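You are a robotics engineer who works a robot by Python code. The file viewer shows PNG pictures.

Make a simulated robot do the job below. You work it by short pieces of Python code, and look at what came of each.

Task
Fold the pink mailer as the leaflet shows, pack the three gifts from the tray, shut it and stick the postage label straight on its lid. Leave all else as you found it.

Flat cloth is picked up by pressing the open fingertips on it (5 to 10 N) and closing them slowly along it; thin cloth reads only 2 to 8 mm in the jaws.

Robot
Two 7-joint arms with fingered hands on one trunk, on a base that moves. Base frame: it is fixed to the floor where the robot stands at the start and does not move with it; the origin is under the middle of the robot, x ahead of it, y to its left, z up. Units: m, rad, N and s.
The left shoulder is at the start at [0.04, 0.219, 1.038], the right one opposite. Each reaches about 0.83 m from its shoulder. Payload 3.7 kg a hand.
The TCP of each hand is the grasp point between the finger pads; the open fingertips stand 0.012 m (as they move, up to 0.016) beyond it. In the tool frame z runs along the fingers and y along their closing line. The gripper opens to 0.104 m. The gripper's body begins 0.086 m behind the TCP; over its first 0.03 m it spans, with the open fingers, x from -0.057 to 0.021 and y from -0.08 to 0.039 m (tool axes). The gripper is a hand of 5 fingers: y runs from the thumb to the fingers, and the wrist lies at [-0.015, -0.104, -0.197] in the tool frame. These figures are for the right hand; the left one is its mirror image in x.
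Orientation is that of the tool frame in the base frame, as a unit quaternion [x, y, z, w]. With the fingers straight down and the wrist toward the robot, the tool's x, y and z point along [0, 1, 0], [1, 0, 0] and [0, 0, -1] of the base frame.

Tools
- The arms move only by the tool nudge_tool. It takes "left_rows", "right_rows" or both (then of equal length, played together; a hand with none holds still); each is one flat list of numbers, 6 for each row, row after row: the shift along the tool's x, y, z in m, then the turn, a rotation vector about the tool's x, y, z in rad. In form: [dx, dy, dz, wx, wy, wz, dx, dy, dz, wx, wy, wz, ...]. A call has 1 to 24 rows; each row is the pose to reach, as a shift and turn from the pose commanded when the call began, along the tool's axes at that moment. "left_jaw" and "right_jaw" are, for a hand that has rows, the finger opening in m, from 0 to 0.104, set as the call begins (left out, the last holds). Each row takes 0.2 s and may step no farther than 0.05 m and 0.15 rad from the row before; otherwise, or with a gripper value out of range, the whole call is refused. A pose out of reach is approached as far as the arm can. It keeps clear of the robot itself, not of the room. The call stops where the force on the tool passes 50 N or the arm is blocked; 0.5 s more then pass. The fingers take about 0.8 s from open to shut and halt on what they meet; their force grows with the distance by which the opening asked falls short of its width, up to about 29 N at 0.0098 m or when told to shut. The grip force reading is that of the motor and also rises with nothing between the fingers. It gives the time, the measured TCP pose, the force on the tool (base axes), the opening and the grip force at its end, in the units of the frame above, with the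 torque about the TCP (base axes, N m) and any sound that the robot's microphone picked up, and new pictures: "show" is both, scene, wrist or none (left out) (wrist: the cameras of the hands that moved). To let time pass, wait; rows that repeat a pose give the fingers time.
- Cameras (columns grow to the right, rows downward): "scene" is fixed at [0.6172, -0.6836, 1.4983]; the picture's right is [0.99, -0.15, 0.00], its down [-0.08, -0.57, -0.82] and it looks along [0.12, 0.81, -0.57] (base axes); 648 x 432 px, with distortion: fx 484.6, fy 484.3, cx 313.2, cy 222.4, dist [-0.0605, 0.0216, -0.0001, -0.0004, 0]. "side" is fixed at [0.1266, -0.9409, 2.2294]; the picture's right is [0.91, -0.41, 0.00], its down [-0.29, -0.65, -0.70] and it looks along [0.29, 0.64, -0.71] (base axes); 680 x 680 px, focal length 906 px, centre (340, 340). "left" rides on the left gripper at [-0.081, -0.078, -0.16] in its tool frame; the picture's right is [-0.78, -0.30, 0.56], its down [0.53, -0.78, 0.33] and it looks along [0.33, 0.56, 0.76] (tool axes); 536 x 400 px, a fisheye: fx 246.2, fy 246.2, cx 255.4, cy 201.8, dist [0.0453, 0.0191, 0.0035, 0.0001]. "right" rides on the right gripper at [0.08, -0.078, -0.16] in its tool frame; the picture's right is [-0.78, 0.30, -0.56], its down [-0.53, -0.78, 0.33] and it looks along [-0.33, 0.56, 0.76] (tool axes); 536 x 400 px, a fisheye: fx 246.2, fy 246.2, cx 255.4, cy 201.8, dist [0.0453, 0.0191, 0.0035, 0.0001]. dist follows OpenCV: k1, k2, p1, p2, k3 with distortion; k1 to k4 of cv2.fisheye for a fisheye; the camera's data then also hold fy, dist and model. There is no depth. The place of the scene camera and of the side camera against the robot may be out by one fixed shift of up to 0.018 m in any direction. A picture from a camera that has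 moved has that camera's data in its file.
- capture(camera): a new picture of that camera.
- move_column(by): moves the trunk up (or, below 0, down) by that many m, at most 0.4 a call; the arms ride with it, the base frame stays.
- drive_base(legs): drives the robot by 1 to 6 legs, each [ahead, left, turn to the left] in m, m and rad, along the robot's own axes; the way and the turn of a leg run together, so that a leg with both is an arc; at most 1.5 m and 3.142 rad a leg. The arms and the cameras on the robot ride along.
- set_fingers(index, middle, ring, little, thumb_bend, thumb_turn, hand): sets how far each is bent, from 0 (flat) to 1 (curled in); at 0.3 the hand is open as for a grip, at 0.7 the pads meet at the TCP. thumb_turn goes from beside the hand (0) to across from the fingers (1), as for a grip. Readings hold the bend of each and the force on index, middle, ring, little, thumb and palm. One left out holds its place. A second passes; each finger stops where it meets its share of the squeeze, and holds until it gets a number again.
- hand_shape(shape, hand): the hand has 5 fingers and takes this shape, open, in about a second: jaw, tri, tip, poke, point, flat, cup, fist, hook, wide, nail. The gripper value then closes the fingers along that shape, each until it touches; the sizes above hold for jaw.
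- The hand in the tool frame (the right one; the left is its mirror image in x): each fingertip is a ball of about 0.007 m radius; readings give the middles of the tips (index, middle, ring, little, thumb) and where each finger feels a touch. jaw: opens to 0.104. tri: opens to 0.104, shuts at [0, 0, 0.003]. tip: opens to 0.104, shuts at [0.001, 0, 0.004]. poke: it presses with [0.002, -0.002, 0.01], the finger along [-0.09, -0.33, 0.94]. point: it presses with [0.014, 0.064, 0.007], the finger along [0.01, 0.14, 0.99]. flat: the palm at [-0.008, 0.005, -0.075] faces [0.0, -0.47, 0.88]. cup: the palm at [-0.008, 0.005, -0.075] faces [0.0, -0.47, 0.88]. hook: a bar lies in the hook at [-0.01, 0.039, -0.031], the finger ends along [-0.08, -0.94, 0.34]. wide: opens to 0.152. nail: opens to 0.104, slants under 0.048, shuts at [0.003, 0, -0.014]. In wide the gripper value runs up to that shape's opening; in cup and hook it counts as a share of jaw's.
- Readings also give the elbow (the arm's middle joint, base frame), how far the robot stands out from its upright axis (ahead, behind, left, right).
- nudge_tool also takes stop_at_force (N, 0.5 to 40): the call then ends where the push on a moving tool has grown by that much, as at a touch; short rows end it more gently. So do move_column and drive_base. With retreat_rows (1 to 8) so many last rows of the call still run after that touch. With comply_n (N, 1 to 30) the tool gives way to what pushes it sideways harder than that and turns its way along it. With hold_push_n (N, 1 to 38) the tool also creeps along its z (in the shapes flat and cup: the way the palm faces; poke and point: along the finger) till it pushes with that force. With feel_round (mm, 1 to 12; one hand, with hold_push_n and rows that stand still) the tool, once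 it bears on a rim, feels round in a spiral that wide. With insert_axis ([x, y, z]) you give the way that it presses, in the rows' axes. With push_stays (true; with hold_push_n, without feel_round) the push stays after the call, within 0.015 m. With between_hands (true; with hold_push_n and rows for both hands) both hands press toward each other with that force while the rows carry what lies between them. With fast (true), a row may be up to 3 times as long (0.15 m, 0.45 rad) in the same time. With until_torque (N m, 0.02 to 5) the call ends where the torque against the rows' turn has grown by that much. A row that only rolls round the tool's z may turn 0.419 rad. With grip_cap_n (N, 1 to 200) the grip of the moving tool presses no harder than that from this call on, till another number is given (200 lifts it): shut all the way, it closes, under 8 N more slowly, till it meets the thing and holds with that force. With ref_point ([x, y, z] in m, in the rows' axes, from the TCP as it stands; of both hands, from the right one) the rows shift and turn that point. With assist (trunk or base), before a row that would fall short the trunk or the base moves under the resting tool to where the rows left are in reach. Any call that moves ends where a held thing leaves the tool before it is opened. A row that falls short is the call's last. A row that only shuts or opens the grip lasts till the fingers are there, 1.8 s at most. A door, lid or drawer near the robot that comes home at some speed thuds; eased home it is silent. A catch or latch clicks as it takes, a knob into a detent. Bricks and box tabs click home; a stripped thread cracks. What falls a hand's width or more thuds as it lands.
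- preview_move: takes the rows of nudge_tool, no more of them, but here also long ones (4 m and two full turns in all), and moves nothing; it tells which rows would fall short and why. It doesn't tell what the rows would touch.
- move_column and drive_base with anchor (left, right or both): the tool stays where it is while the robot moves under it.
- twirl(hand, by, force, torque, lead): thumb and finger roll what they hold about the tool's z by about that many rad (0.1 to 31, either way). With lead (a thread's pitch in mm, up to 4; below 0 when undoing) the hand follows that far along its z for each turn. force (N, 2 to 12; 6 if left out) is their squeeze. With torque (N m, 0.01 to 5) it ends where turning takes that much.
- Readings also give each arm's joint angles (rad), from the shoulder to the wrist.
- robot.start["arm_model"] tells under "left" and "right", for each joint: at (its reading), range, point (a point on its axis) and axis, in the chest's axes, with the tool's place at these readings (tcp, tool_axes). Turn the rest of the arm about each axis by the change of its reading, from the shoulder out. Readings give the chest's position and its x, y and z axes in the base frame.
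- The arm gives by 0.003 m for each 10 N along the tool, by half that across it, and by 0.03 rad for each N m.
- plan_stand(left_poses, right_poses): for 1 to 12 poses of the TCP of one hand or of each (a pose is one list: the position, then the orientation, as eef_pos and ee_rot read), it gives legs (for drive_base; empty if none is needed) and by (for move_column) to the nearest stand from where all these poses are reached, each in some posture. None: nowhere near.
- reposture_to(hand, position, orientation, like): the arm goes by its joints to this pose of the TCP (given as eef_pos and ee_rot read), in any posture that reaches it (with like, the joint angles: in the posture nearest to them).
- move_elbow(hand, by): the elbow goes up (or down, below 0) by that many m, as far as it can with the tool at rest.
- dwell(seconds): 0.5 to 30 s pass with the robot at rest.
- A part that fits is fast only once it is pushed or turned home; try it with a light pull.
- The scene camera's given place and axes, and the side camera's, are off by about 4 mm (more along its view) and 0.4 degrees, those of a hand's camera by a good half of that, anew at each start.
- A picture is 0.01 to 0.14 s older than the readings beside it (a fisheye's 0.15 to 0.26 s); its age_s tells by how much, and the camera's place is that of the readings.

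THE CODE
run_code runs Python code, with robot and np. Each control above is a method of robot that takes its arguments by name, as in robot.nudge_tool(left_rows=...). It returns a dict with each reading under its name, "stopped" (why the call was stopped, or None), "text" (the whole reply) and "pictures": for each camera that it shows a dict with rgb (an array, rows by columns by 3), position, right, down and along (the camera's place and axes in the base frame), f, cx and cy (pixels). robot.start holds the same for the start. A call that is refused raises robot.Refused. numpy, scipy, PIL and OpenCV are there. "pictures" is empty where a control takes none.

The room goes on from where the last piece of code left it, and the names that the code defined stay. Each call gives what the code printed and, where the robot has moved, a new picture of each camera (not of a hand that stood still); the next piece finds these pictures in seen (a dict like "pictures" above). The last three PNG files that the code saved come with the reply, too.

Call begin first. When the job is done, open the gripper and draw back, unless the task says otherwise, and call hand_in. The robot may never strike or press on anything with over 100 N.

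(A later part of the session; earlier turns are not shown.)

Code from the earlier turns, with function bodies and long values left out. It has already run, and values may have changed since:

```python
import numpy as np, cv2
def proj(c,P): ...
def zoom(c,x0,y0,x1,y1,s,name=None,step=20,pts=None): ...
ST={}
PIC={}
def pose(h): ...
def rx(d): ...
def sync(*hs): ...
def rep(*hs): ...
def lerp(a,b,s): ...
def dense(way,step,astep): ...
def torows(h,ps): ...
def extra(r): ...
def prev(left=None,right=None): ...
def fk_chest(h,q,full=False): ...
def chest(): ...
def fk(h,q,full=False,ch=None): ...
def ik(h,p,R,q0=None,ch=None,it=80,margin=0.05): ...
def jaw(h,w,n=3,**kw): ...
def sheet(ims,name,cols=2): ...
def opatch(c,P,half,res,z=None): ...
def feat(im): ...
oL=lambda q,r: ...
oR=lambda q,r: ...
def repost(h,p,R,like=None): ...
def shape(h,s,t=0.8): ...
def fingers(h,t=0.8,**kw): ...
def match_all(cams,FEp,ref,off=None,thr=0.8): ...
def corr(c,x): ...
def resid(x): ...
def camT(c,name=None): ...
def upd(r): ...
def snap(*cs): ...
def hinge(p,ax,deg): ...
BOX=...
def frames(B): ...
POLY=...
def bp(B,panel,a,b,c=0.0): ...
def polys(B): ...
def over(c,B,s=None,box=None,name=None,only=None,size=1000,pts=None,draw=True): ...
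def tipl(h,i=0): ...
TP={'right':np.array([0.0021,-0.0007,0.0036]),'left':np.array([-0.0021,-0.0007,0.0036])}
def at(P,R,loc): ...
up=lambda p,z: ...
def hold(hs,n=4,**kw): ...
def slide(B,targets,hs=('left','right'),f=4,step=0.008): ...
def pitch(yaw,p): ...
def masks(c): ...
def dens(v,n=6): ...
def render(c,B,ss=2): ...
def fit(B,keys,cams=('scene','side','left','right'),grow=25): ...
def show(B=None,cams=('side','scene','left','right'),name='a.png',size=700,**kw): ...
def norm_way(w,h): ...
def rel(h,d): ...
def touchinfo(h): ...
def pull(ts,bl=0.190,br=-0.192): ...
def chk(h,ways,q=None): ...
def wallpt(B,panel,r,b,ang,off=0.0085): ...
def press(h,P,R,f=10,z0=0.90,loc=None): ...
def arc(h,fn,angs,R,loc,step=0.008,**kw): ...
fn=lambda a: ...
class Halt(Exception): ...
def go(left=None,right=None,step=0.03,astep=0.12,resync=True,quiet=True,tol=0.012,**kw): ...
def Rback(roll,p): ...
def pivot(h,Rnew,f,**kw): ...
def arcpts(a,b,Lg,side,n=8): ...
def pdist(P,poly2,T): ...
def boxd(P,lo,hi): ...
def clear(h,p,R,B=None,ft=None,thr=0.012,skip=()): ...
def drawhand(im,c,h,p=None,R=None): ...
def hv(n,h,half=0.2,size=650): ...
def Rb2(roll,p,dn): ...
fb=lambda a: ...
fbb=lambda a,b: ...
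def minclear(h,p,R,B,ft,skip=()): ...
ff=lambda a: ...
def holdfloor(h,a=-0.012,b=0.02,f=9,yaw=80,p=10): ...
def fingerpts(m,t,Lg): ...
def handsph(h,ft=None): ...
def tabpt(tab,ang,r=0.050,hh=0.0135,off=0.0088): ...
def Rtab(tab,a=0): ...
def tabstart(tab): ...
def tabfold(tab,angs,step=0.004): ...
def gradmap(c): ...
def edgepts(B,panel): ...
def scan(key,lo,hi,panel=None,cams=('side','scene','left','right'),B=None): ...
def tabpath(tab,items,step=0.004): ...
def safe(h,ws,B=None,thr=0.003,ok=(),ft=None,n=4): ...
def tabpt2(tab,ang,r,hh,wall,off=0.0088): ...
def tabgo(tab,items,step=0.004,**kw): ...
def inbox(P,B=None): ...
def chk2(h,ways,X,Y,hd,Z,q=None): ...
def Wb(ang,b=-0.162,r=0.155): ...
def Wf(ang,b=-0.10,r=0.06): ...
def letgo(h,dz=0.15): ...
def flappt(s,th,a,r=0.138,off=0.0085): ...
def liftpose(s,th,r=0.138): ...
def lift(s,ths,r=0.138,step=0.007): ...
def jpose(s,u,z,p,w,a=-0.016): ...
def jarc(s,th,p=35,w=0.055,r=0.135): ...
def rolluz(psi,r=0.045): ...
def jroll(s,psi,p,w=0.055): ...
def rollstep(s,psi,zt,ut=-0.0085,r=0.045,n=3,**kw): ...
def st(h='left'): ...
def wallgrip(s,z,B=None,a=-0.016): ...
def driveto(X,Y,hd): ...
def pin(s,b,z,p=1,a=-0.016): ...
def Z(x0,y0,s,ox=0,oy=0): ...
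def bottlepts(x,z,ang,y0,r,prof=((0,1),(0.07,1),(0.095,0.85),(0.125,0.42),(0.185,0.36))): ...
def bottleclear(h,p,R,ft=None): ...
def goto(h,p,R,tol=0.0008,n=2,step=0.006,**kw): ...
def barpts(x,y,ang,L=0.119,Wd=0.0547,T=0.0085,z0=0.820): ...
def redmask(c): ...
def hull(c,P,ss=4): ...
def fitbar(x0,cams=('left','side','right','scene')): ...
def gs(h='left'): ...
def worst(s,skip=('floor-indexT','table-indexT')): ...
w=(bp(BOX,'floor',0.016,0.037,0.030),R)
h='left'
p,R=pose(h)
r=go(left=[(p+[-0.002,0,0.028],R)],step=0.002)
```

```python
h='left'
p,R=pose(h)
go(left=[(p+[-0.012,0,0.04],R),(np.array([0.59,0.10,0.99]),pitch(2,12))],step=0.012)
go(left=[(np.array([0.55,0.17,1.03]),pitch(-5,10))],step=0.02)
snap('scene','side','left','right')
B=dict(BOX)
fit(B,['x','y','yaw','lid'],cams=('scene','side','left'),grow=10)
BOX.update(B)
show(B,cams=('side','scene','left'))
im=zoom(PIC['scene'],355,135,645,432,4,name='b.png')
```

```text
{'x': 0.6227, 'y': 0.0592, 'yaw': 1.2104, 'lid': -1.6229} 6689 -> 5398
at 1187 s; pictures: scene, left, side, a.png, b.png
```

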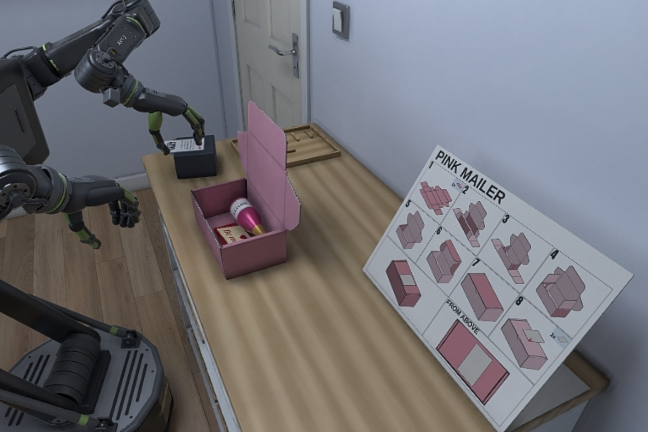

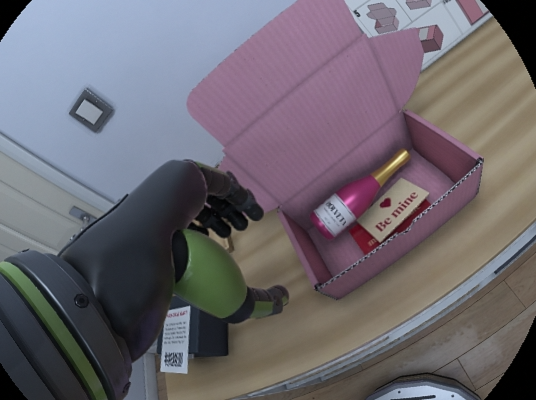

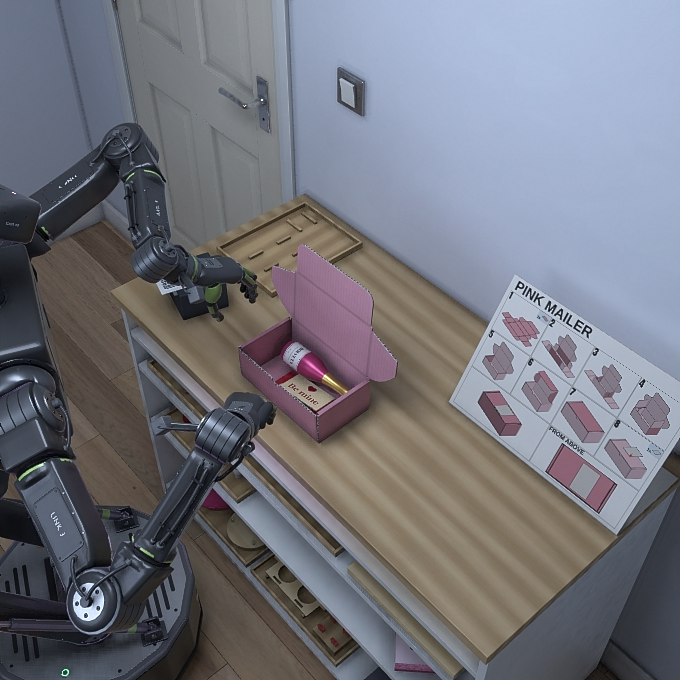

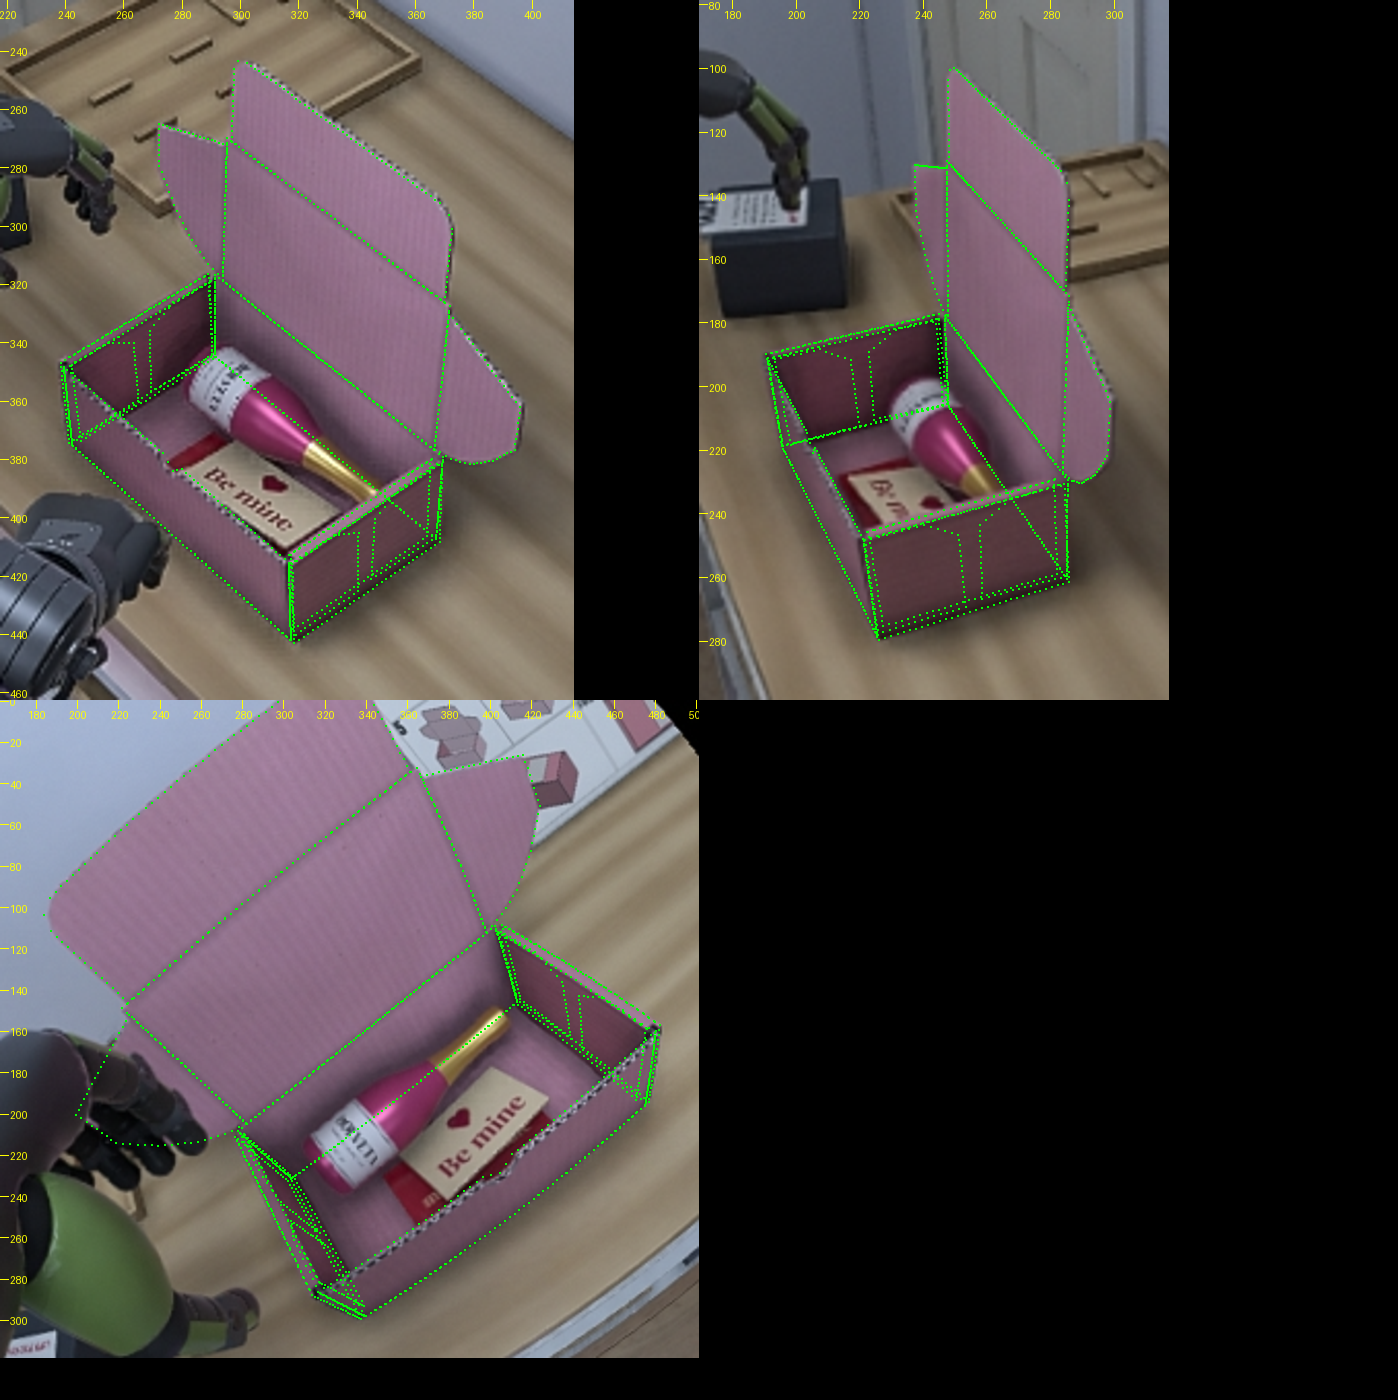

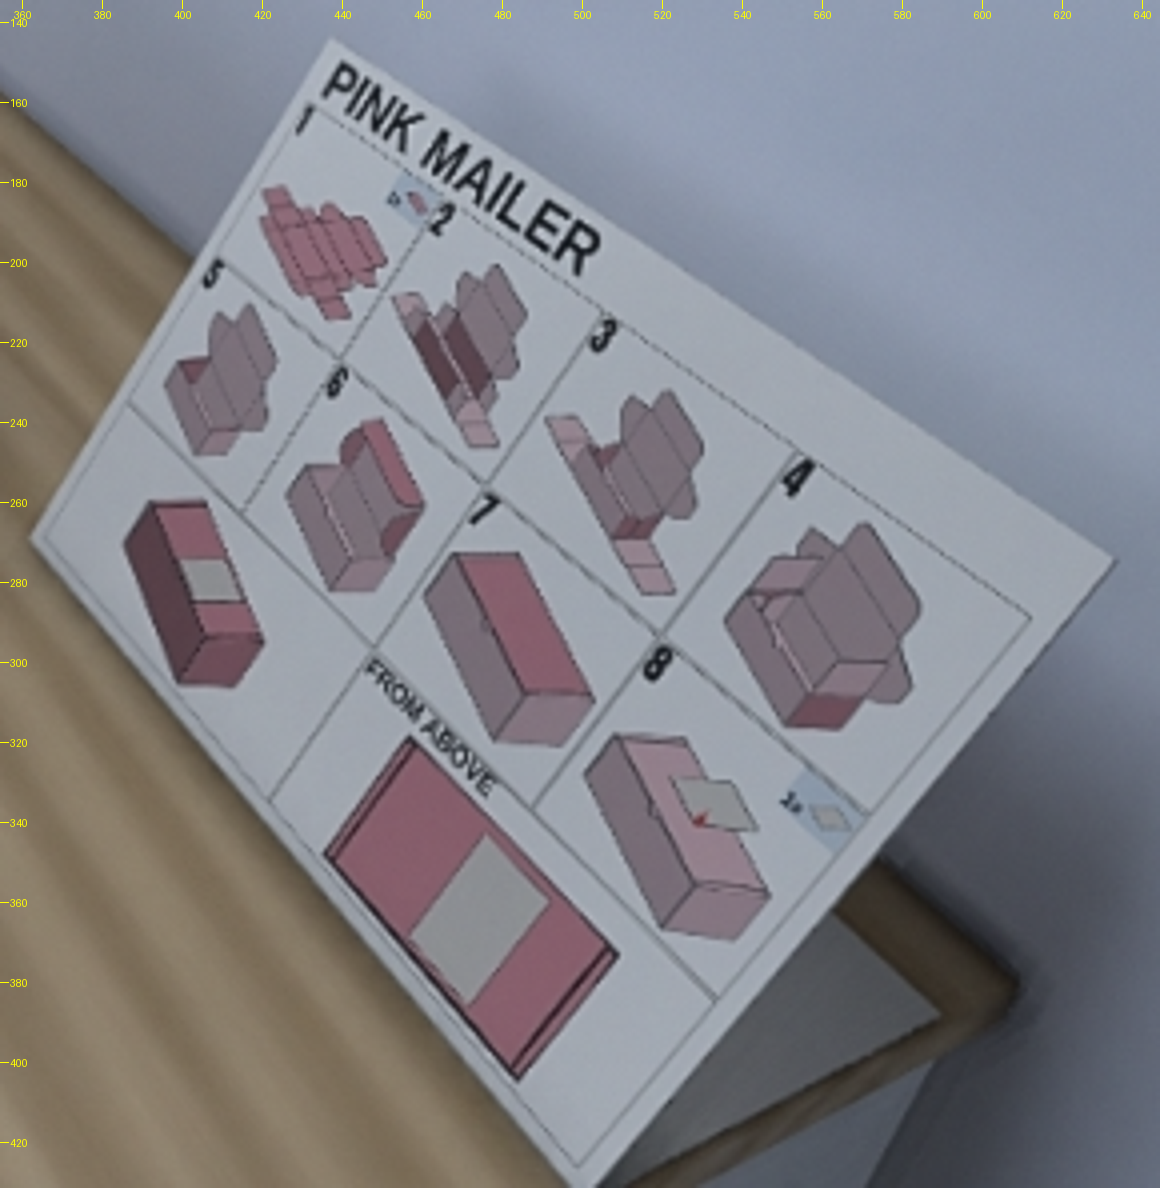

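```python
for k in ['lid','tuck','wL','front','back']: print(k,np.round(POLY[k],4).tolist())
Bq=dict(BOX)
def pb(B,panel,a,b,c=0): return inbox(bp(B,panel,a,b,c),B)
print('hinge',pb(Bq,'lid',0.150,0),'crease',pb(Bq,'lid',0.281,0),'fronttop',pb(Bq,'front',-0.149,0), 'inner c',pb(Bq,'lid',0.2,0,0.01))
for lam in (0,10,15,20,25,30,35,40,45,50,55,60,90):
    Bq.update(lid=lam+2.57,wL=90,tuck=108)
    P=np.array([pb(Bq,'wL',a,b) for a,b in POLY['wL']])
    print(lam,np.round(P[:,2]-0.0825,3),'tuck tip',np.round(pb(Bq,'tuck',0.356,0),4))
print(chest(), ST['robot x, y, heading'], ST['trunk travel left (down, up)'])
```

```text
lid [[0.15, -0.112], [0.15, 0.112], [0.281, 0.112], [0.281, -0.112]]
tuck [[0.281, -0.107], [0.281, 0.107], [0.343, 0.107], [0.352, 0.103], [0.356, 0.094], [0.356, -0.094], [0.352, -0.103], [0.343, -0.107]]
wL [[0.151, 0.112], [0.275, 0.112], [0.248, 0.186], [0.21, 0.186], [0.185, 0.168], [0.165, 0.147], [0.155, 0.129]]
front [[-0.0675, -0.1205], [-0.0675, 0.1205], [-0.149, 0.1205], [-0.149, 0.01], [-0.139, 0.0], [-0.149, -0.01], [-0.149, -0.1205]]
back [[0.0675, -0.1205], [0.0675, 0.1205], [0.15, 0.1205], [0.15, -0.1205]]
hinge [0.0712 0.     0.0824] crease [0.0808 0.     0.2131] fronttop [-0.0675  0.      0.0815] inner c [0.0649 0.     0.133 ]
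0 [0.001 0.125 0.098 0.06  0.035 0.015 0.005] tuck tip [-0.0001 -0.      0.1902]
10 [0.001 0.123 0.084 0.046 0.025 0.009 0.002] tuck tip [-0.0178 -0.      0.1762]
15 [0.001 0.121 0.075 0.039 0.019 0.005 0.   ] tuck tip [-0.0256  0.      0.1681]
20 [ 0.001  0.117  0.067  0.031  0.014  0.002 -0.001] tuck tip [-0.0327 -0.      0.1593]
25 [ 0.001  0.113  0.057  0.023  0.008 -0.001 -0.003] tuck tip [-0.039  0.     0.15 ]
30 [ 0.001  0.108  0.048  0.015  0.002 -0.005 -0.004] tuck tip [-0.0445  0.      0.1401]
35 [ 0.001  0.102  0.038  0.007 -0.004 -0.008 -0.006] tuck tip [-0.0491  0.      0.1298]
40 [ 0.001  0.096  0.027 -0.002 -0.009 -0.011 -0.007] tuck tip [-0.0527  0.      0.1192]
45 [ 0.001  0.088  0.017 -0.01  -0.015 -0.014 -0.009] tuck tip [-0.0555  0.      0.1082]
50 [ 0.001  0.08   0.006 -0.018 -0.02  -0.017 -0.01 ] tuck tip [-0.0572  0.      0.0971]
55 [ 0.     0.072 -0.004 -0.026 -0.026 -0.02  -0.011] tuck tip [-0.058   0.      0.0858]
60 [ 0.     0.062 -0.015 -0.034 -0.031 -0.023 -0.012] tuck tip [-0.0578  0.      0.0746]
90 [-0.    -0.    -0.074 -0.074 -0.056 -0.035 -0.017] tuck tip [-0.0366  0.      0.0111]
(array([0.1251, 0.3042, 1.124 ]), array([[ 0.938 ,  0.3466,  0.0003],
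       [-0.3466,  0.938 , -0.0018],
       [-0.0009,  0.0015,  1.    ]])) [0.0333, 0.3276, -0.068] [-0.362, 0.109]
at 1187 s; pictures: none, as the robot has not moved
```

```python
S=handsph('left')
print(type(S),len(S)); 
for s in S[:80]: print(s if not hasattr(s,'__len__') else [np.round(x,3) if not isinstance(x,str) else x for x in s])
```

```text
<class 'tuple'> 3
[array([ 0.015, -0.104, -0.197]), array([ 0.015, -0.071, -0.155]), array([ 0.015, -0.045, -0.128]), array([-0.003, -0.02 , -0.108]), array([ 0.036, -0.02 , -0.108]), array([ 0.016, -0.01 , -0.102]), array([-0.005,  0.003, -0.094]), array([ 0.04 ,  0.   , -0.097]), array([ 0.017,  0.007, -0.092]), array([-0.084, -0.085, -0.169]), array([-0.058, -0.08 , -0.163]), array([-0.038, -0.076, -0.16 ]), array([-0.009,  0.02 , -0.084]), array([-0.009,  0.027, -0.075]), array([-0.008,  0.034, -0.065]), array([-0.008,  0.04 , -0.056]), array([-0.008,  0.047, -0.047]), array([-0.007,  0.047, -0.032]), array([-0.007,  0.047, -0.018]), array([-0.007,  0.042, -0.007]), array([-0.006,  0.036,  0.004]), array([ 0.011,  0.022, -0.081]), array([ 0.011,  0.03 , -0.072]), array([ 0.011,  0.039, -0.063]), array([ 0.011,  0.047, -0.054]), array([ 0.011,  0.055, -0.045]), array([ 0.011,  0.054, -0.03 ]), array([ 0.011,  0.052, -0.015]), array([ 0.011,  0.043, -0.005]), array([0.011, 0.034, 0.004]), array([ 0.029,  0.019, -0.084]), array([ 0.029,  0.027, -0.076]), array([ 0.029,  0.035, -0.067]), array([ 0.029,  0.043, -0.059]), array([ 0.029,  0.051, -0.05 ]), array([ 0.029,  0.051, -0.035]), array([ 0.028,  0.051, -0.02 ]), array([ 0.028,  0.043, -0.01 ]), array([ 0.028,  0.035, -0.   ]), array([ 0.045,  0.012, -0.089]), array([ 0.045,  0.018, -0.081]), array([ 0.045,  0.024, -0.073]), array([ 0.044,  0.03 , -0.066]), array([ 0.044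,  0.036, -0.058]), array([ 0.044,  0.039, -0.046]), array([ 0.044,  0.041, -0.033]), array([ 0.044,  0.039, -0.023]), array([ 0.043,  0.038, -0.012]), array([-0.006, -0.035, -0.108]), array([-0.01 , -0.04 , -0.097]), array([-0.012, -0.044, -0.084]), array([-0.014, -0.047, -0.072]), array([-0.014, -0.048, -0.059]), array([-0.013, -0.048, -0.045]), array([-0.011, -0.047, -0.033]), array([-0.008, -0.044, -0.02 ]), array([-0.004, -0.041, -0.008]), array([ 0.001, -0.036,  0.003])]
[np.float64(0.046), np.float64(0.033), np.float64(0.03), np.float64(0.021), np.float64(0.021), np.float64(0.02), np.float64(0.017), np.float64(0.017), np.float64(0.017), np.float64(0.018), np.float64(0.007), np.float64(0.007), np.float64(0.01), np.float64(0.01), np.float64(0.01), np.float64(0.01), np.float64(0.01), np.float64(0.008), np.float64(0.008), np.float64(0.008), np.float64(0.007), np.float64(0.01), np.float64(0.01), np.float64(0.01), np.float64(0.01), np.float64(0.01), np.float64(0.008), np.float64(0.008), np.float64(0.008), np.float64(0.007), np.float64(0.01), np.float64(0.01), np.float64(0.01), np.float64(0.01), np.float64(0.01), np.float64(0.008), np.float64(0.008), np.float64(0.008), np.float64(0.007), np.float64(0.01), np.float64(0.01), np.float64(0.01), np.float64(0.01), np.float64(0.01), np.float64(0.008), np.float64(0.008), np.float64(0.008), np.float64(0.007), np.float64(0.015), np.float64(0.015), np.float64(0.015), np.float64(0.015), np.float64(0.01), np.float64(0.01), np.float64(0.01), np.float64(0.01), np.float64(0.01), np.float64(0.007)]
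['wrist', 'flange', 'palm', 'palm', 'palm', 'palm', 'palm', 'palm', 'palm', 'cam', 'cam', 'cam', 'index', 'index', 'index', 'index', 'index', 'index', 'index', 'index', 'indexT', 'middle', 'middle', 'middle', 'middle', 'middle', 'middle', 'middle', 'middle', 'middleT', 'ring', 'ring', 'ring', 'ring', 'ring', 'ring', 'ring', 'ring', 'ringT', 'little', 'little', 'little', 'little', 'little', 'little', 'little', 'little', 'littleT', 'thumb', 'thumb', 'thumb', 'thumb', 'thumb', 'thumb', 'thumb', 'thumb', 'thumb', 'thumbT']
at 1187 s; pictures: none, as the robot has not moved
```

```python
from PIL import ImageDraw
def overhand(cn,hs,box,s):
    c=PIC[cn]; x0,y0,x1,y1=box
    im=zoom(c,x0,y0,x1,y1,s); d=ImageDraw.Draw(im)
    for h in hs:
        C,Rr,N=handsph(h); p,R=pose(h)
        for q,rr,n in zip(C,Rr,N):
            P=p+R.apply(q); u=np.array(proj(c,P)).ravel()
            dist=np.dot(P-np.array(c['position']),np.array(c['along'])); rp=c['f']*rr/dist*s
            x,y=(u[0]+0.5-x0)*s,(u[1]+0.5-y0)*s
            d.ellipse([x-rp,y-rp,x+rp,y+rp],outline=(255,255,0))
    return im
sheet([overhand('scene',['left'],(70,40,230,170),5),overhand('side',['left'],(130,220,280,340),5.3)],'a.png')
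```

```text
at 1187 s; pictures: a.png
```

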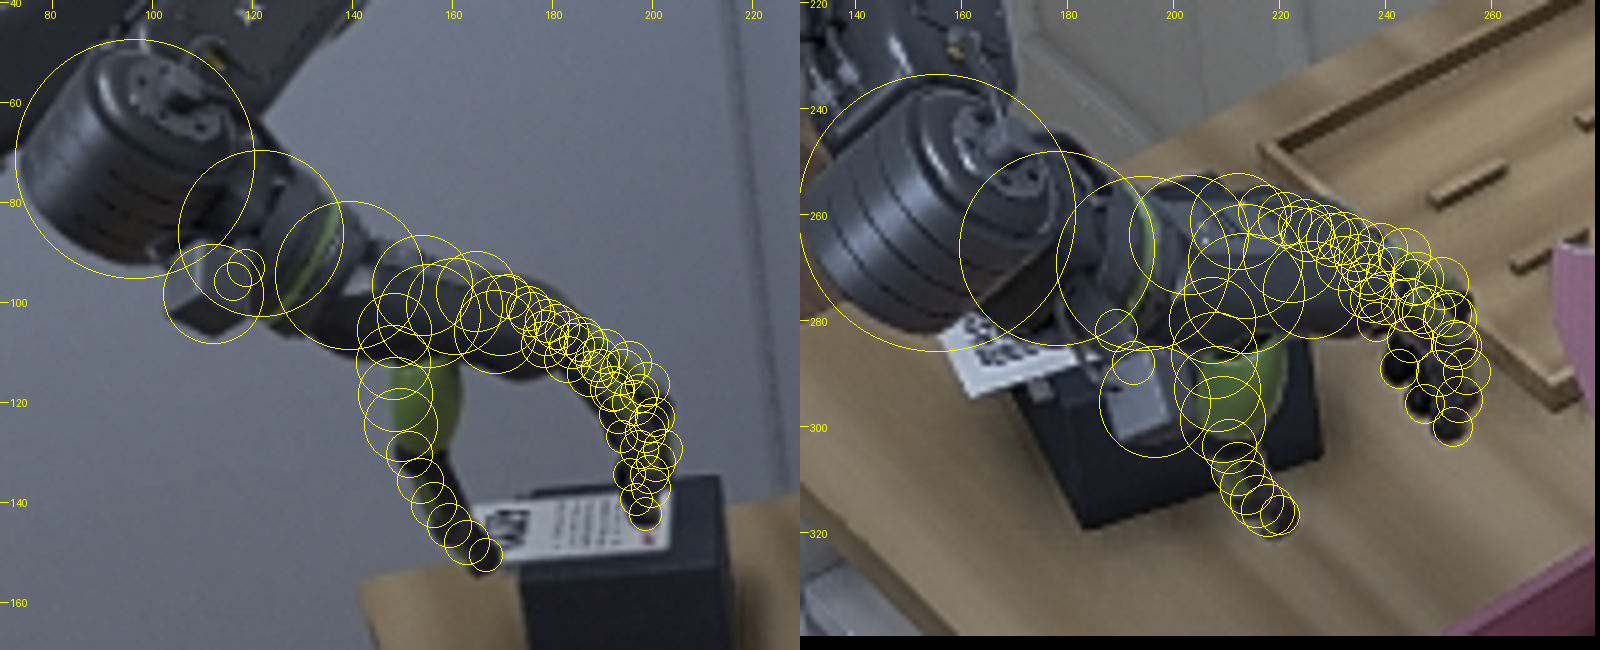

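```python
from scipy.spatial.transform import Rotation as Rot
def setl(B,lam=None,**kw):
    B=dict(B); B.update(kw)
    if lam is not None: B['lid']=lam+(90-B['back'])
    return B
def lamof(B): return B['lid']-(90-B['back'])
def jawft(h,w):
    s=-1 if h=='left' else 1
    y=w/2+0.0075
    return np.array([[s*0.0055,y,0.004],[-s*0.011,y,0.004],[-s*0.0275,y,0.0],[-s*0.0425,y+0.002,-0.0122],[0,-y,0.0026]])
def tuckpinch(B,lam,tau,b,lead=0,t=0.052):
    Bq=setl(B,lam,tuck=tau)
    return (bp(Bq,'tuck',0.281+t,b,0),pitch(B['yaw'],lam+tau+lead)),Bq
def straddle(B,h,si=0.112,bi=0.088,st_=0.092,rt=0.04,roll=0,off=0.0085):
    s=1 if h=='left' else -1; wk='wL' if s>0 else 'wR'
    I=bp(B,'lid',0.150+si,s*bi,-off); T=bp(B,wk,0.150+st_,s*(0.112+rt),-off)
    up_=bp(B,'lid',0.25,0,0)-bp(B,'lid',0.15,0,0); up_/=np.linalg.norm(up_)
    d=np.linalg.norm(I-T); w=np.sqrt(d*d-0.0055**2)-0.015
    ft=jawft(h,w); v=ft[0]-ft[4]
    y=(I-T)/d; z=-up_+np.dot(up_,y)*y; z/=np.linalg.norm(z)
    z=Rot.from_rotvec(y*np.radians(roll)*s).apply(z)
    vv=v/np.linalg.norm(v); zz=np.array([0,0,1.])-vv[2]*vv; zz/=np.linalg.norm(zz)
    R=Rot.from_matrix(np.c_[np.cross(y,z),y,z]@np.c_[np.cross(vv,zz),vv,zz].T)
    return (I-R.apply(ft[0]),R),w,ft
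Bq=setl(BOX,-4,tuck=70,wL=93,wR=93)
for si,bi,s_,rt in [(0.112,0.088,0.092,0.04),(0.112,0.098,0.095,0.035),(0.105,0.098,0.09,0.04),(0.115,0.098,0.09,0.045)]:
  for roll in (-30,-15,0,15,30):
    (P,R),w,ft=straddle(Bq,'left',si,bi,s_,rt,roll)
    print(si,bi,s_,rt,roll,'w %.3f'%w,'z',np.round(R.apply([0,0,1]),2),clear('left',P,R,Bq,ft=ft,thr=0.012))
```

```text
0.112 0.088 0.092 0.04 -30 w 0.046 z [-0.05 -0.59 -0.81] lid-indexT -0, lid-middleT 9, tuck-index 7, wL-thumbT -0
0.112 0.088 0.092 0.04 -15 w 0.046 z [ 0.1  -0.4  -0.91] lid-indexT -0, lid-middleT 8, tuck-index 5, wL-thumbT -0, wL-middleT 11
0.112 0.088 0.092 0.04 0 w 0.046 z [ 0.23 -0.18 -0.96] lid-indexT -0, lid-middleT 7, tuck-index 3, tuck-thumb 10, wL-thumb -2, wL-middleT 10
0.112 0.088 0.092 0.04 15 w 0.046 z [ 0.36  0.05 -0.93] lid-index -0, lid-middleT 6, lid-ringT 11, tuck-index 2, tuck-thumb 7, tuck-middle 9, wL-thumb -5, wL-middleT 8, wL-ringT 11
0.112 0.088 0.092 0.04 30 w 0.046 z [ 0.46  0.27 -0.84] lid-index -1, lid-middleT 4, lid-ringT 6, tuck-index -1, tuck-middle 6, tuck-palm 7, tuck-ringT 8, wL-thumb -11, wL-ringT 7, wL-middleT 7
0.112 0.098 0.095 0.035 -30 w 0.036 z [ 0.03 -0.58 -0.81] lid-indexT -0, lid-middleT 7, tuck-index 7, wL-thumbT -0, wL-middleT 7, wL-indexT 8
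0.112 0.098 0.095 0.035 -15 w 0.036 z [ 0.15 -0.38 -0.91] lid-indexT -0, lid-middleT 6, tuck-index 5, wL-thumb -1, wL-middleT 6, wL-indexT 8
0.112 0.098 0.095 0.035 0 w 0.036 z [ 0.26 -0.15 -0.95] lid-indexT -0, lid-middleT 5, tuck-index 4, tuck-thumb 6, wL-thumb -3, wL-middleT 5, wL-indexT 8
0.112 0.098 0.095 0.035 15 w 0.036 z [ 0.36  0.09 -0.93] lid-indexT -0, lid-middleT 4, tuck-thumb 2, tuck-index 3, tuck-middle 9, wL-thumb -6, wL-middleT 4, wL-indexT 8
0.112 0.098 0.095 0.035 30 w 0.036 z [ 0.43  0.33 -0.84] lid-indexT -0, lid-middleT 2, lid-ring 9, tuck-index 2, tuck-middle 5, tuck-thumb 7, tuck-palm 10, tuck-ring 12, wL-thumb -9, wL-middleT 2, wL-indexT 8, wL-ringT 10
0.105 0.098 0.09 0.04 -30 w 0.040 z [ 0.   -0.56 -0.83] lid-indexT -0, lid-middleT 6, tuck-index 12, wL-thumbT -0, wL-middleT 6, wL-indexT 8
0.105 0.098 0.09 0.04 -15 w 0.040 z [ 0.11 -0.35 -0.93] lid-indexT -0, lid-middleT 6, tuck-index 9, wL-thumb -1, wL-middleT 6, wL-indexT 8
0.105 0.098 0.09 0.04 0 w 0.040 z [ 0.21 -0.11 -0.97] lid-indexT -0, lid-middleT 5, tuck-thumb 3, tuck-index 6, wL-thumb -4, wL-middleT 5, wL-indexT 8
0.105 0.098 0.09 0.04 15 w 0.040 z [ 0.3   0.13 -0.95] lid-indexT -0, lid-middleT 4, tuck-thumb 1, tuck-index 4, tuck-middle 12, wL-thumb -9, wL-middleT 4, wL-indexT 8
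0.105 0.098 0.09 0.04 30 w 0.040 z [ 0.37  0.37 -0.85] lid-indexT -0, lid-middleT 2, lid-ring 7, tuck-index 1, tuck-palm 6, tuck-thumb 6, tuck-middle 8, tuck-ring 10, wL-thumb -9, wL-middleT 2, wL-indexT 8, wL-ringT 9
0.115 0.098 0.09 0.045 -30 w 0.047 z [ 0.12 -0.59 -0.79] lid-indexT -0, lid-middleT 7, tuck-index 4, wL-thumbT -0, wL-index 6, wL-middleT 7
0.115 0.098 0.09 0.045 -15 w 0.047 z [ 0.24 -0.38 -0.89] lid-indexT -0, lid-middleT 6, tuck-index 2, wL-thumb -1, wL-middleT 6, wL-index 7
0.115 0.098 0.09 0.045 0 w 0.047 z [ 0.33 -0.14 -0.93] lid-indexT -0, lid-middleT 5, tuck-index 1, tuck-middle 9, wL-thumb -4, wL-middleT 5, wL-indexT 8
0.115 0.098 0.09 0.045 15 w 0.047 z [ 0.41  0.11 -0.91] lid-index -1, lid-middleT 3, lid-ring 12, tuck-index 0, tuck-middle 6, tuck-thumb 11, wL-thumb -8, wL-middleT 3, wL-indexT 8
0.115 0.098 0.09 0.045 30 w 0.047 z [ 0.45  0.35 -0.82] lid-index -1, lid-middleT 1, lid-ringT 8, tuck-index 0, tuck-middle 3, tuck-palm 5, tuck-ring 12, wL-thumb -9, wL-middleT 1, wL-indexT 8, wL-ringT 9
at 1187 s; pictures: none, as the robot has not moved
```

```python
def wingpose(B,h,w,yaw=65,p=40,s_=0.086,r=0.05,off=0.0085,loc=None):
    s=1 if h=='left' else -1; wk='wL' if s>0 else 'wR'
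    Bq=setl(B,**{wk:w})
    return at(bp(Bq,wk,0.150+s_,s*(0.112+r),-off),pitch(-s*yaw,p),TP[h] if loc is None else loc),Bq
A=[tuckpinch(BOX,l,t,-0.04,ld)[0] for l,t,ld in [(-4,0,8),(-8,30,8),(-13,60,3),(-18,105,-5),(-4,70,0)]]
Wl=[wingpose(setl(BOX,tuck=70),'left',w)[0] for w in (-10,45,97)]
Wr=[wingpose(setl(BOX,tuck=70),'right',w)[0] for w in (-10,45,97)]
Sl=[straddle(setl(BOX,l,tuck=70,wL=93,wR=93),'left',0.105,0.092,0.088,0.04,-25)[0] for l in (-4,20,46)]
Sr=[straddle(setl(BOX,l,tuck=70,wL=93,wR=93),'right',0.105,0.092,0.088,0.04,-25)[0] for l in (-4,20,46)]
print(robot.start['arm_model']['left'] if False else [ (np.round(j['range'],2)) for j in robot.start['arm_model']['left']['joints']] if 'joints' in robot.start['arm_model']['left'] else robot.start['arm_model']['left'])
for X,Z in ((0.07,1.13),(0.10,1.2)):
    print('stand',X,Z)
    chk2('right',A+Wr+Sr,X,0.06,0,Z)
    chk2('left',Wl+Sl,X,0.06,0,Z)
```

```text
{'at': [-0.22235, 1.47707, 1.03027, 1.89421, 1.56312, -1.74166, 0.24452], 'range': [[-1.15192, 2.96706], [-0.40143, 2.56563], [-2.56563, 2.56563], [0.03491, 2.51327], [-2.86234, 2.86234], [-2.00713, 2.00713], [-3.00197, 3.00197]], 'point': [[0.0394, 0.1482, 0.001], [0.0394, 0.2168, 0.0011], [0.0374, 0.3115, -0.0074], [0.0466, 0.5342, -0.0127], [0.1125, 0.5309, 0.0567], [0.244, 0.4828, 0.1983], [0.2771, 0.4829, 0.1543]], 'axis': [[0.0, -1.0, -0.0023], [0.9755, 0.0005, -0.2199], [0.0206, -0.9958, 0.0891], [0.7238, -0.0466, -0.6885], [-0.6605, 0.2419, -0.7108], [-0.1941, -0.9695, -0.1496], [-0.6024, -0.0026, 0.7982]], 'slides': [False, False, False, False, False, False, False], 'tcp': [0.3486, 0.4684, 0.001], 'tool_axes': [[0.0009, 1.0, 0.0039], [1.0, -0.0009, 0.0007], [0.0007, 0.0039, -1.0]]}
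stand 0.07 1.13
right err 0.0002 q [ 1.53  0.15 -0.96  1.19  0.73 -1.62  0.76] elbow [ 0.43 -0.19  1.13] wrist [0.59 0.   1.28]
right err 0.0000 q [ 1.37  0.33 -1.08  1.7   0.34 -1.49  1.05] elbow [ 0.41 -0.25  1.08] wrist [0.5 0.  1.2]
right err 0.0001 q [ 1.22  0.41 -1.21  1.87 -0.14 -1.37  1.26] elbow [ 0.39 -0.27  1.03] wrist [0.47 0.   1.11]
right err 0.0000 q [ 0.99  0.41 -1.4   1.69 -1.07 -1.26  1.76] elbow [ 0.36 -0.27  0.97] wrist [0.47 0.   0.95]
right err 0.0001 q [ 1.04  0.44 -1.27  1.96 -0.62 -1.33  1.4 ] elbow [ 0.37 -0.28  0.98] wrist [0.43 0.   1.04]
right err 0.0000 q [ 1.55  0.7  -1.75  0.98 -0.06  0.85  1.55] elbow [ 0.36 -0.35  1.12] wrist [ 0.65 -0.29  1.08]
right err 0.0000 q [ 1.59  0.86 -1.77  1.29 -0.08  0.7   1.56] elbow [ 0.33 -0.39  1.13] wrist [ 0.6  -0.29  1.08]
right err 0.0001 q [ 1.61  0.87 -1.79  1.46 -0.09  0.54  1.59] elbow [ 0.33 -0.39  1.13] wrist [ 0.58 -0.25  1.08]
right err 0.0001 q [ 2.08  0.55 -2.44  1.38  0.02  0.38  2.54] elbow [ 0.36 -0.32  1.25] wrist [ 0.6  -0.2   1.14]
right err 0.0000 q [ 1.85  0.89 -2.09  1.8  -0.21 -0.11  2.18] elbow [ 0.32 -0.4   1.18] wrist [ 0.52 -0.2   1.08]
right err 0.0002 q [ 1.06  1.03 -1.43  1.95 -1.13 -0.32  2.33] elbow [ 0.27 -0.42  1.04] wrist [ 0.45 -0.2   0.99]
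left err 0.0002 q [ 1.84  0.61 -2.42  1.02  0.64  0.93  1.2 ] elbow [0.37 0.45 1.19] wrist [0.64 0.42 1.08]
left err 0.0002 q [ 1.94  0.74 -2.43  1.32  0.63  0.78  1.11] elbow [0.34 0.48 1.21] wrist [0.6  0.41 1.08]
left err 0.0000 q [ 1.97  0.75 -2.39  1.48  0.67  0.63  1.05] elbow [0.34 0.48 1.21] wrist [0.57 0.37 1.08]
left err 0.0002 q [ 2.13  0.55 -2.52  1.44  0.16  0.32  2.46] elbow [0.35 0.43 1.27] wrist [0.59 0.32 1.14]
left err 0.0000 q [ 1.85  0.91 -2.1   1.85 -0.11 -0.18  2.09] elbow [0.31 0.52 1.18] wrist [0.5  0.32 1.08]
left err 0.0002 q [ 1.12  1.04 -1.53  1.99 -1.04 -0.42  2.26] elbow [0.27 0.54 1.06] wrist [0.44 0.32 0.99]
stand 0.1 1.2
right err 0.0000 q [ 1.34  0.22 -0.96  1.44  0.63 -1.65  0.86] elbow [ 0.45 -0.21  1.14] wrist [0.59 0.   1.28]
right err 0.0000 q [ 1.18  0.37 -1.1   1.85  0.18 -1.5   1.11] elbow [ 0.42 -0.26  1.09] wrist [0.5 0.  1.2]
right err 0.0001 q [ 1.03  0.43 -1.25  1.95 -0.33 -1.38  1.32] elbow [ 0.4  -0.28  1.05] wrist [0.47 0.   1.11]
right err 0.0000 q [ 0.83  0.4  -1.43  1.64 -1.25 -1.32  1.85] elbow [ 0.36 -0.27  1.  ] wrist [0.47 0.   0.95]
right err 0.0001 q [ 0.84  0.45 -1.31  1.97 -0.83 -1.33  1.47] elbow [ 0.36 -0.28  1.01] wrist [0.43 0.   1.04]
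right err 0.0001 q [ 1.17  0.76 -1.26  1.11 -0.48  0.82  1.64] elbow [ 0.37 -0.37  1.11] wrist [ 0.65 -0.29  1.08]
right err 0.0001 q [ 1.12  0.91 -1.27  1.39 -0.49  0.68  1.68] elbow [ 0.33 -0.4   1.11] wrist [ 0.6  -0.29  1.08]
right err 0.0000 q [ 1.13  0.92 -1.32  1.55 -0.53  0.53  1.75] elbow [ 0.33 -0.4   1.12] wrist [ 0.58 -0.25  1.08]
right err 0.0000 q [ 1.84  0.71 -2.19  1.52 -0.61  0.25  2.93] elbow [ 0.38 -0.36  1.26] wrist [ 0.6  -0.2   1.14]
right err 0.0001 q [ 1.77  0.88 -2.24  1.87 -0.84 -0.29  2.74] elbow [ 0.35 -0.4   1.23] wrist [ 0.52 -0.2   1.08]
right err 0.0000 q [ 1.45  0.93 -2.19  1.92 -1.32 -0.79  2.62] elbow [ 0.34 -0.41  1.16] wrist [ 0.45 -0.2   0.99]
left err 0.0001 q [ 1.57  0.77 -2.05  1.14  0.32  0.79  1.19] elbow [0.38 0.48 1.19] wrist [0.64 0.42 1.08]
left err 0.0001 q [ 1.61  0.9  -2.05  1.41  0.31  0.65  1.14] elbow [0.35 0.51 1.2 ] wrist [0.6  0.41 1.08]
left err 0.0002 q [ 1.6   0.91 -2.02  1.56  0.34  0.5   1.1 ] elbow [0.35 0.52 1.2 ] wrist [0.57 0.37 1.08]
left err 0.0001 q [ 2.03  0.61 -2.52  1.57  0.54  0.17  1.97] elbow [0.39 0.45 1.31] wrist [0.59 0.32 1.14]
left err 0.0002 q [ 1.36  1.   -1.7   1.91  0.02 -0.24  1.67] elbow [0.32 0.53 1.16] wrist [0.5  0.32 1.08]
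left err 0.0001 q [ 0.32  0.85 -0.73  1.95 -1.19 -0.11  1.99] elbow [0.22 0.51 1.  ] wrist [0.44 0.32 0.99]
at 1187 s; pictures: none, as the robot has not moved
```

```python
driveto(0.07,0.06,0)
print(chest()); print(pose('left')[0],pose('right')[0])
snap('scene','side','left','right')
B=dict(BOX)
fit(B,['x','y','yaw','lid'],cams=('scene','side','left','right'),grow=10)
show(B)
```

```text
drove None [0.0747 0.0656 1.1252] 0.4
(array([0.0747, 0.0656, 1.1252]), array([[ 1.    , -0.007 ,  0.0011],
       [ 0.0071,  1.    , -0.0021],
       [-0.0011,  0.0021,  1.    ]]))
[0.5176 0.0902 1.0274] [ 0.4428 -0.2274  1.0276]
{'x': 0.6225, 'y': 0.0581, 'yaw': 1.4205, 'lid': -1.5908} 6037 -> 5879
at 1191 s; pictures: scene, right, left, side, a.png
```

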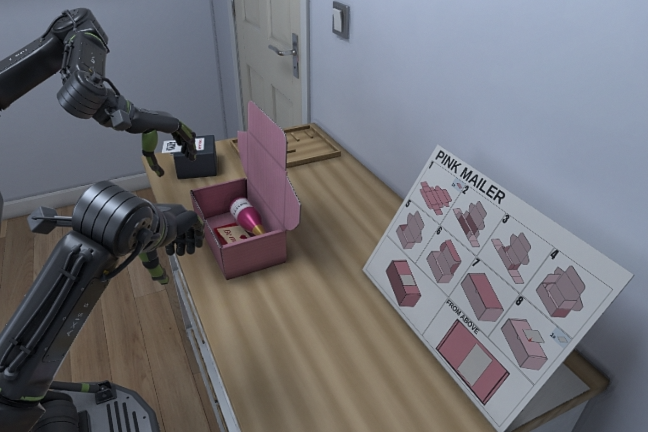

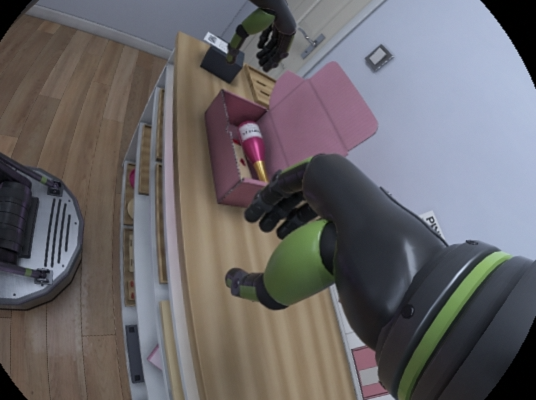

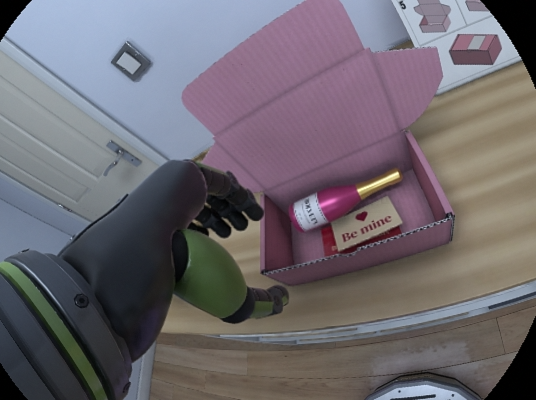

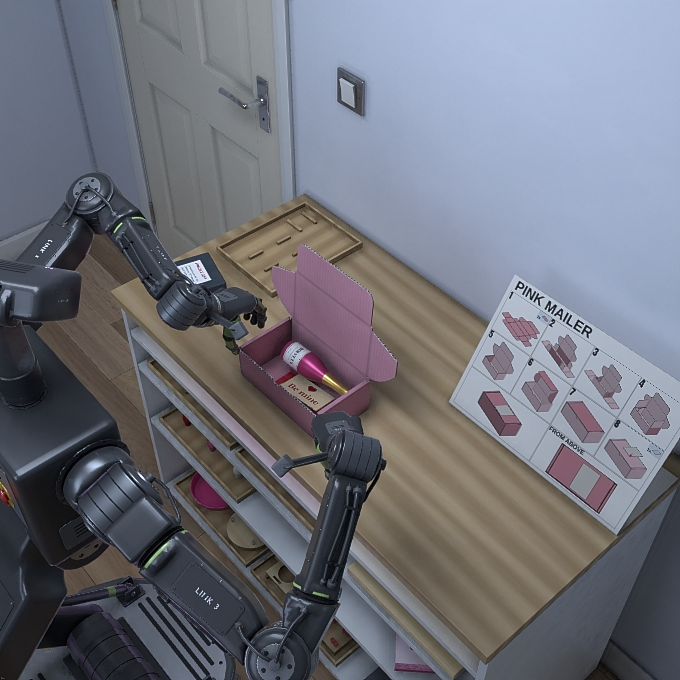

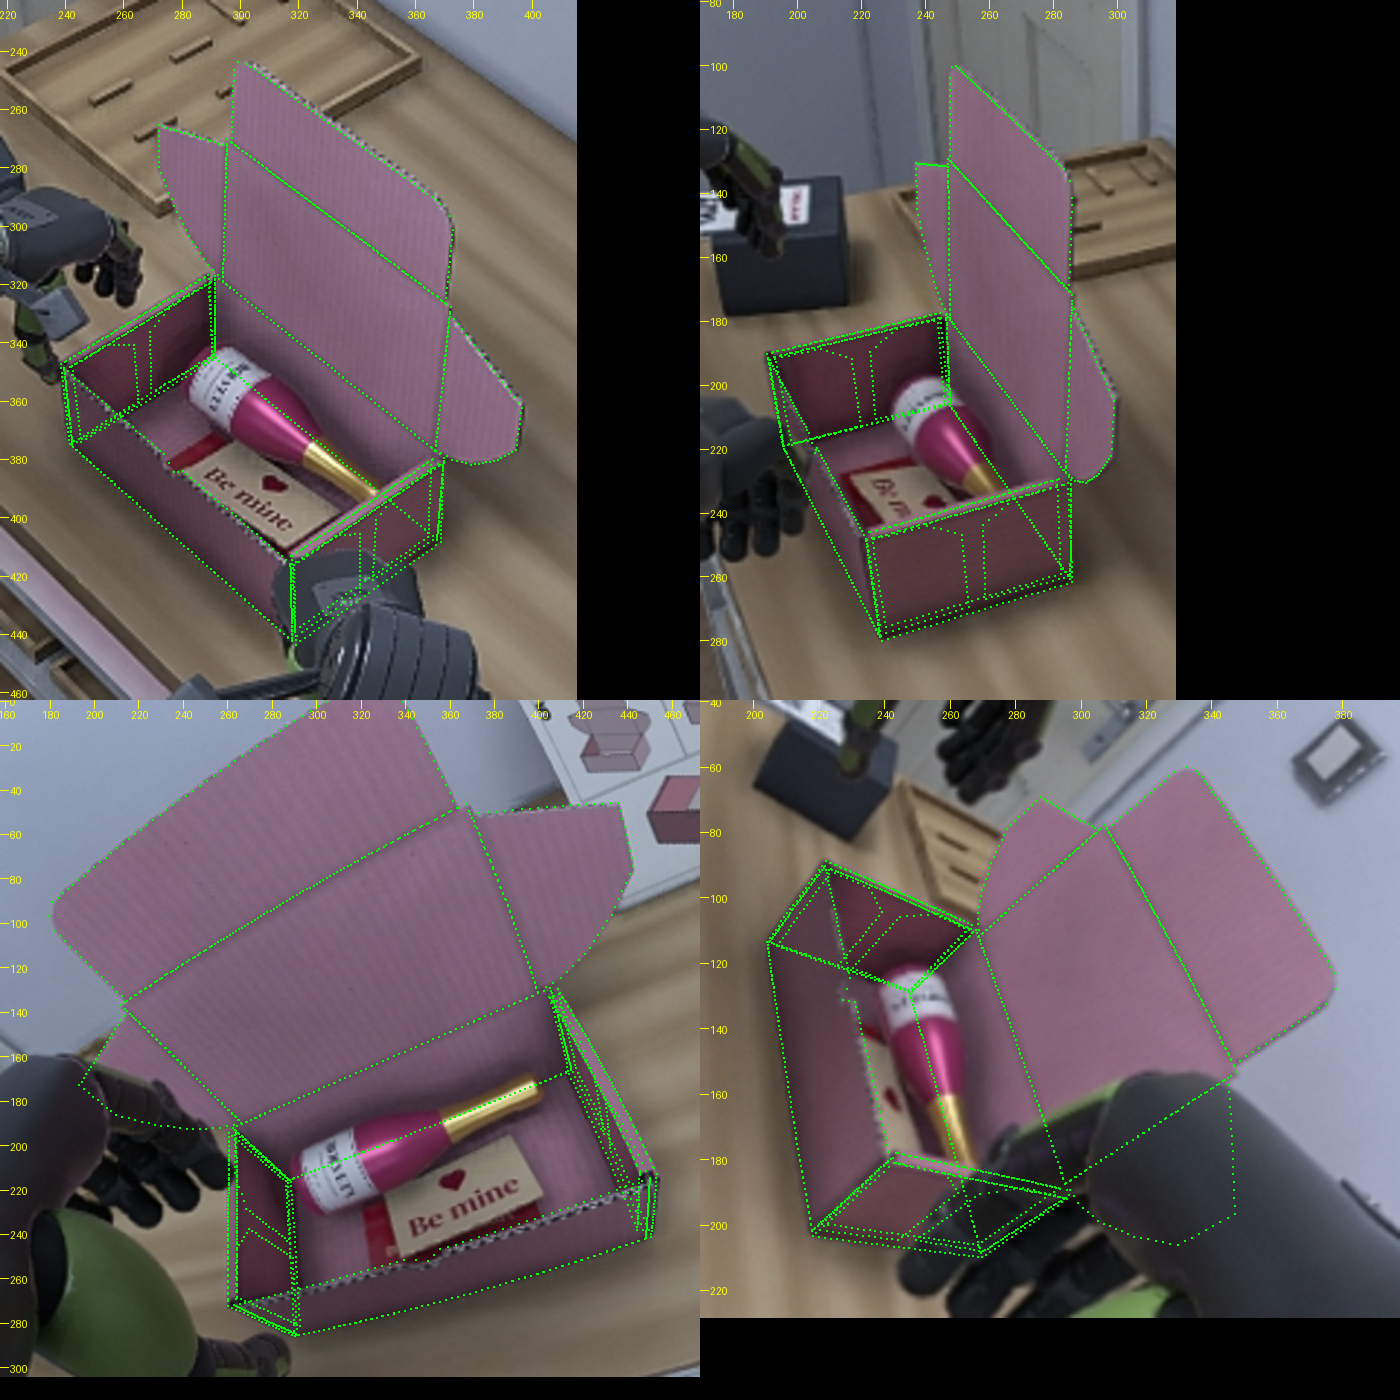

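```python
BOX.update(B)
WL=[(np.array([0.54,0.22,1.07]),pitch(-20,15)),(np.array([0.58,0.33,1.08]),pitch(-50,30))]
WR=[(np.array([0.50,-0.16,1.10]),pitch(35,10)),(np.array([0.54,-0.10,1.16]),pitch(20,10))]
chk('left',WL);chk('right',WR)
safe('left',WL,BOX);safe('right',WR,BOX)
go(left=WL,right=WR,step=0.03,astep=0.1)
shape('left','poke',0); shape('right','tri')
jaw('right',0.04,grip_cap_n=200)
(P,R),_=tuckpinch(BOX,lamof(BOX),0,-0.04,8)
WR=[(np.array([0.64,0.0,1.165]),R),(P+[0,0,0.06],R)]
chk('right',WR); safe('right',WR,BOX)
go(right=WR,step=0.025,astep=0.1); goto('right',*WR[-1])
print(P)
```

```text
left err 0.0001 q [ 1.99  1.04 -1.65  2.22  1.19 -1.08  0.98] elbow [0.27 0.55 1.2 ] wrist [0.4  0.29 1.23]
left err 0.0000 q [ 1.78  1.34 -1.58  1.77  2.3  -0.72 -0.69] elbow [0.2  0.59 1.15] wrist [0.47 0.48 1.2 ]
right err 0.0000 q [ 1.16  1.06 -0.46  2.12  1.5  -1.54  0.32] elbow [ 0.27 -0.43  1.08] wrist [ 0.4  -0.25  1.28]
right err 0.0001 q [ 1.51  0.74 -0.69  1.98  1.24 -1.79  0.68] elbow [ 0.36 -0.36  1.13] wrist [ 0.42 -0.16  1.34]
right err 0.0000 q [ 1.68  0.3  -0.96  1.46  0.94 -1.84  0.87] elbow [ 0.42 -0.23  1.18] wrist [ 0.52 -0.02  1.35]
right err 0.0001 q [ 1.69  0.17 -1.01  1.12  0.87 -1.65  0.73] elbow [ 0.43 -0.19  1.18] wrist [0.59 0.   1.34]
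at [0.7087 0.0226 1.1456] F [-0.1  0.4 -0.6] [0.0, 0.0, 0.1, 0.0, 0.0, 0.1]
[0.7079 0.0202 1.0859]
at 1203 s; pictures: scene, right, left, side
```

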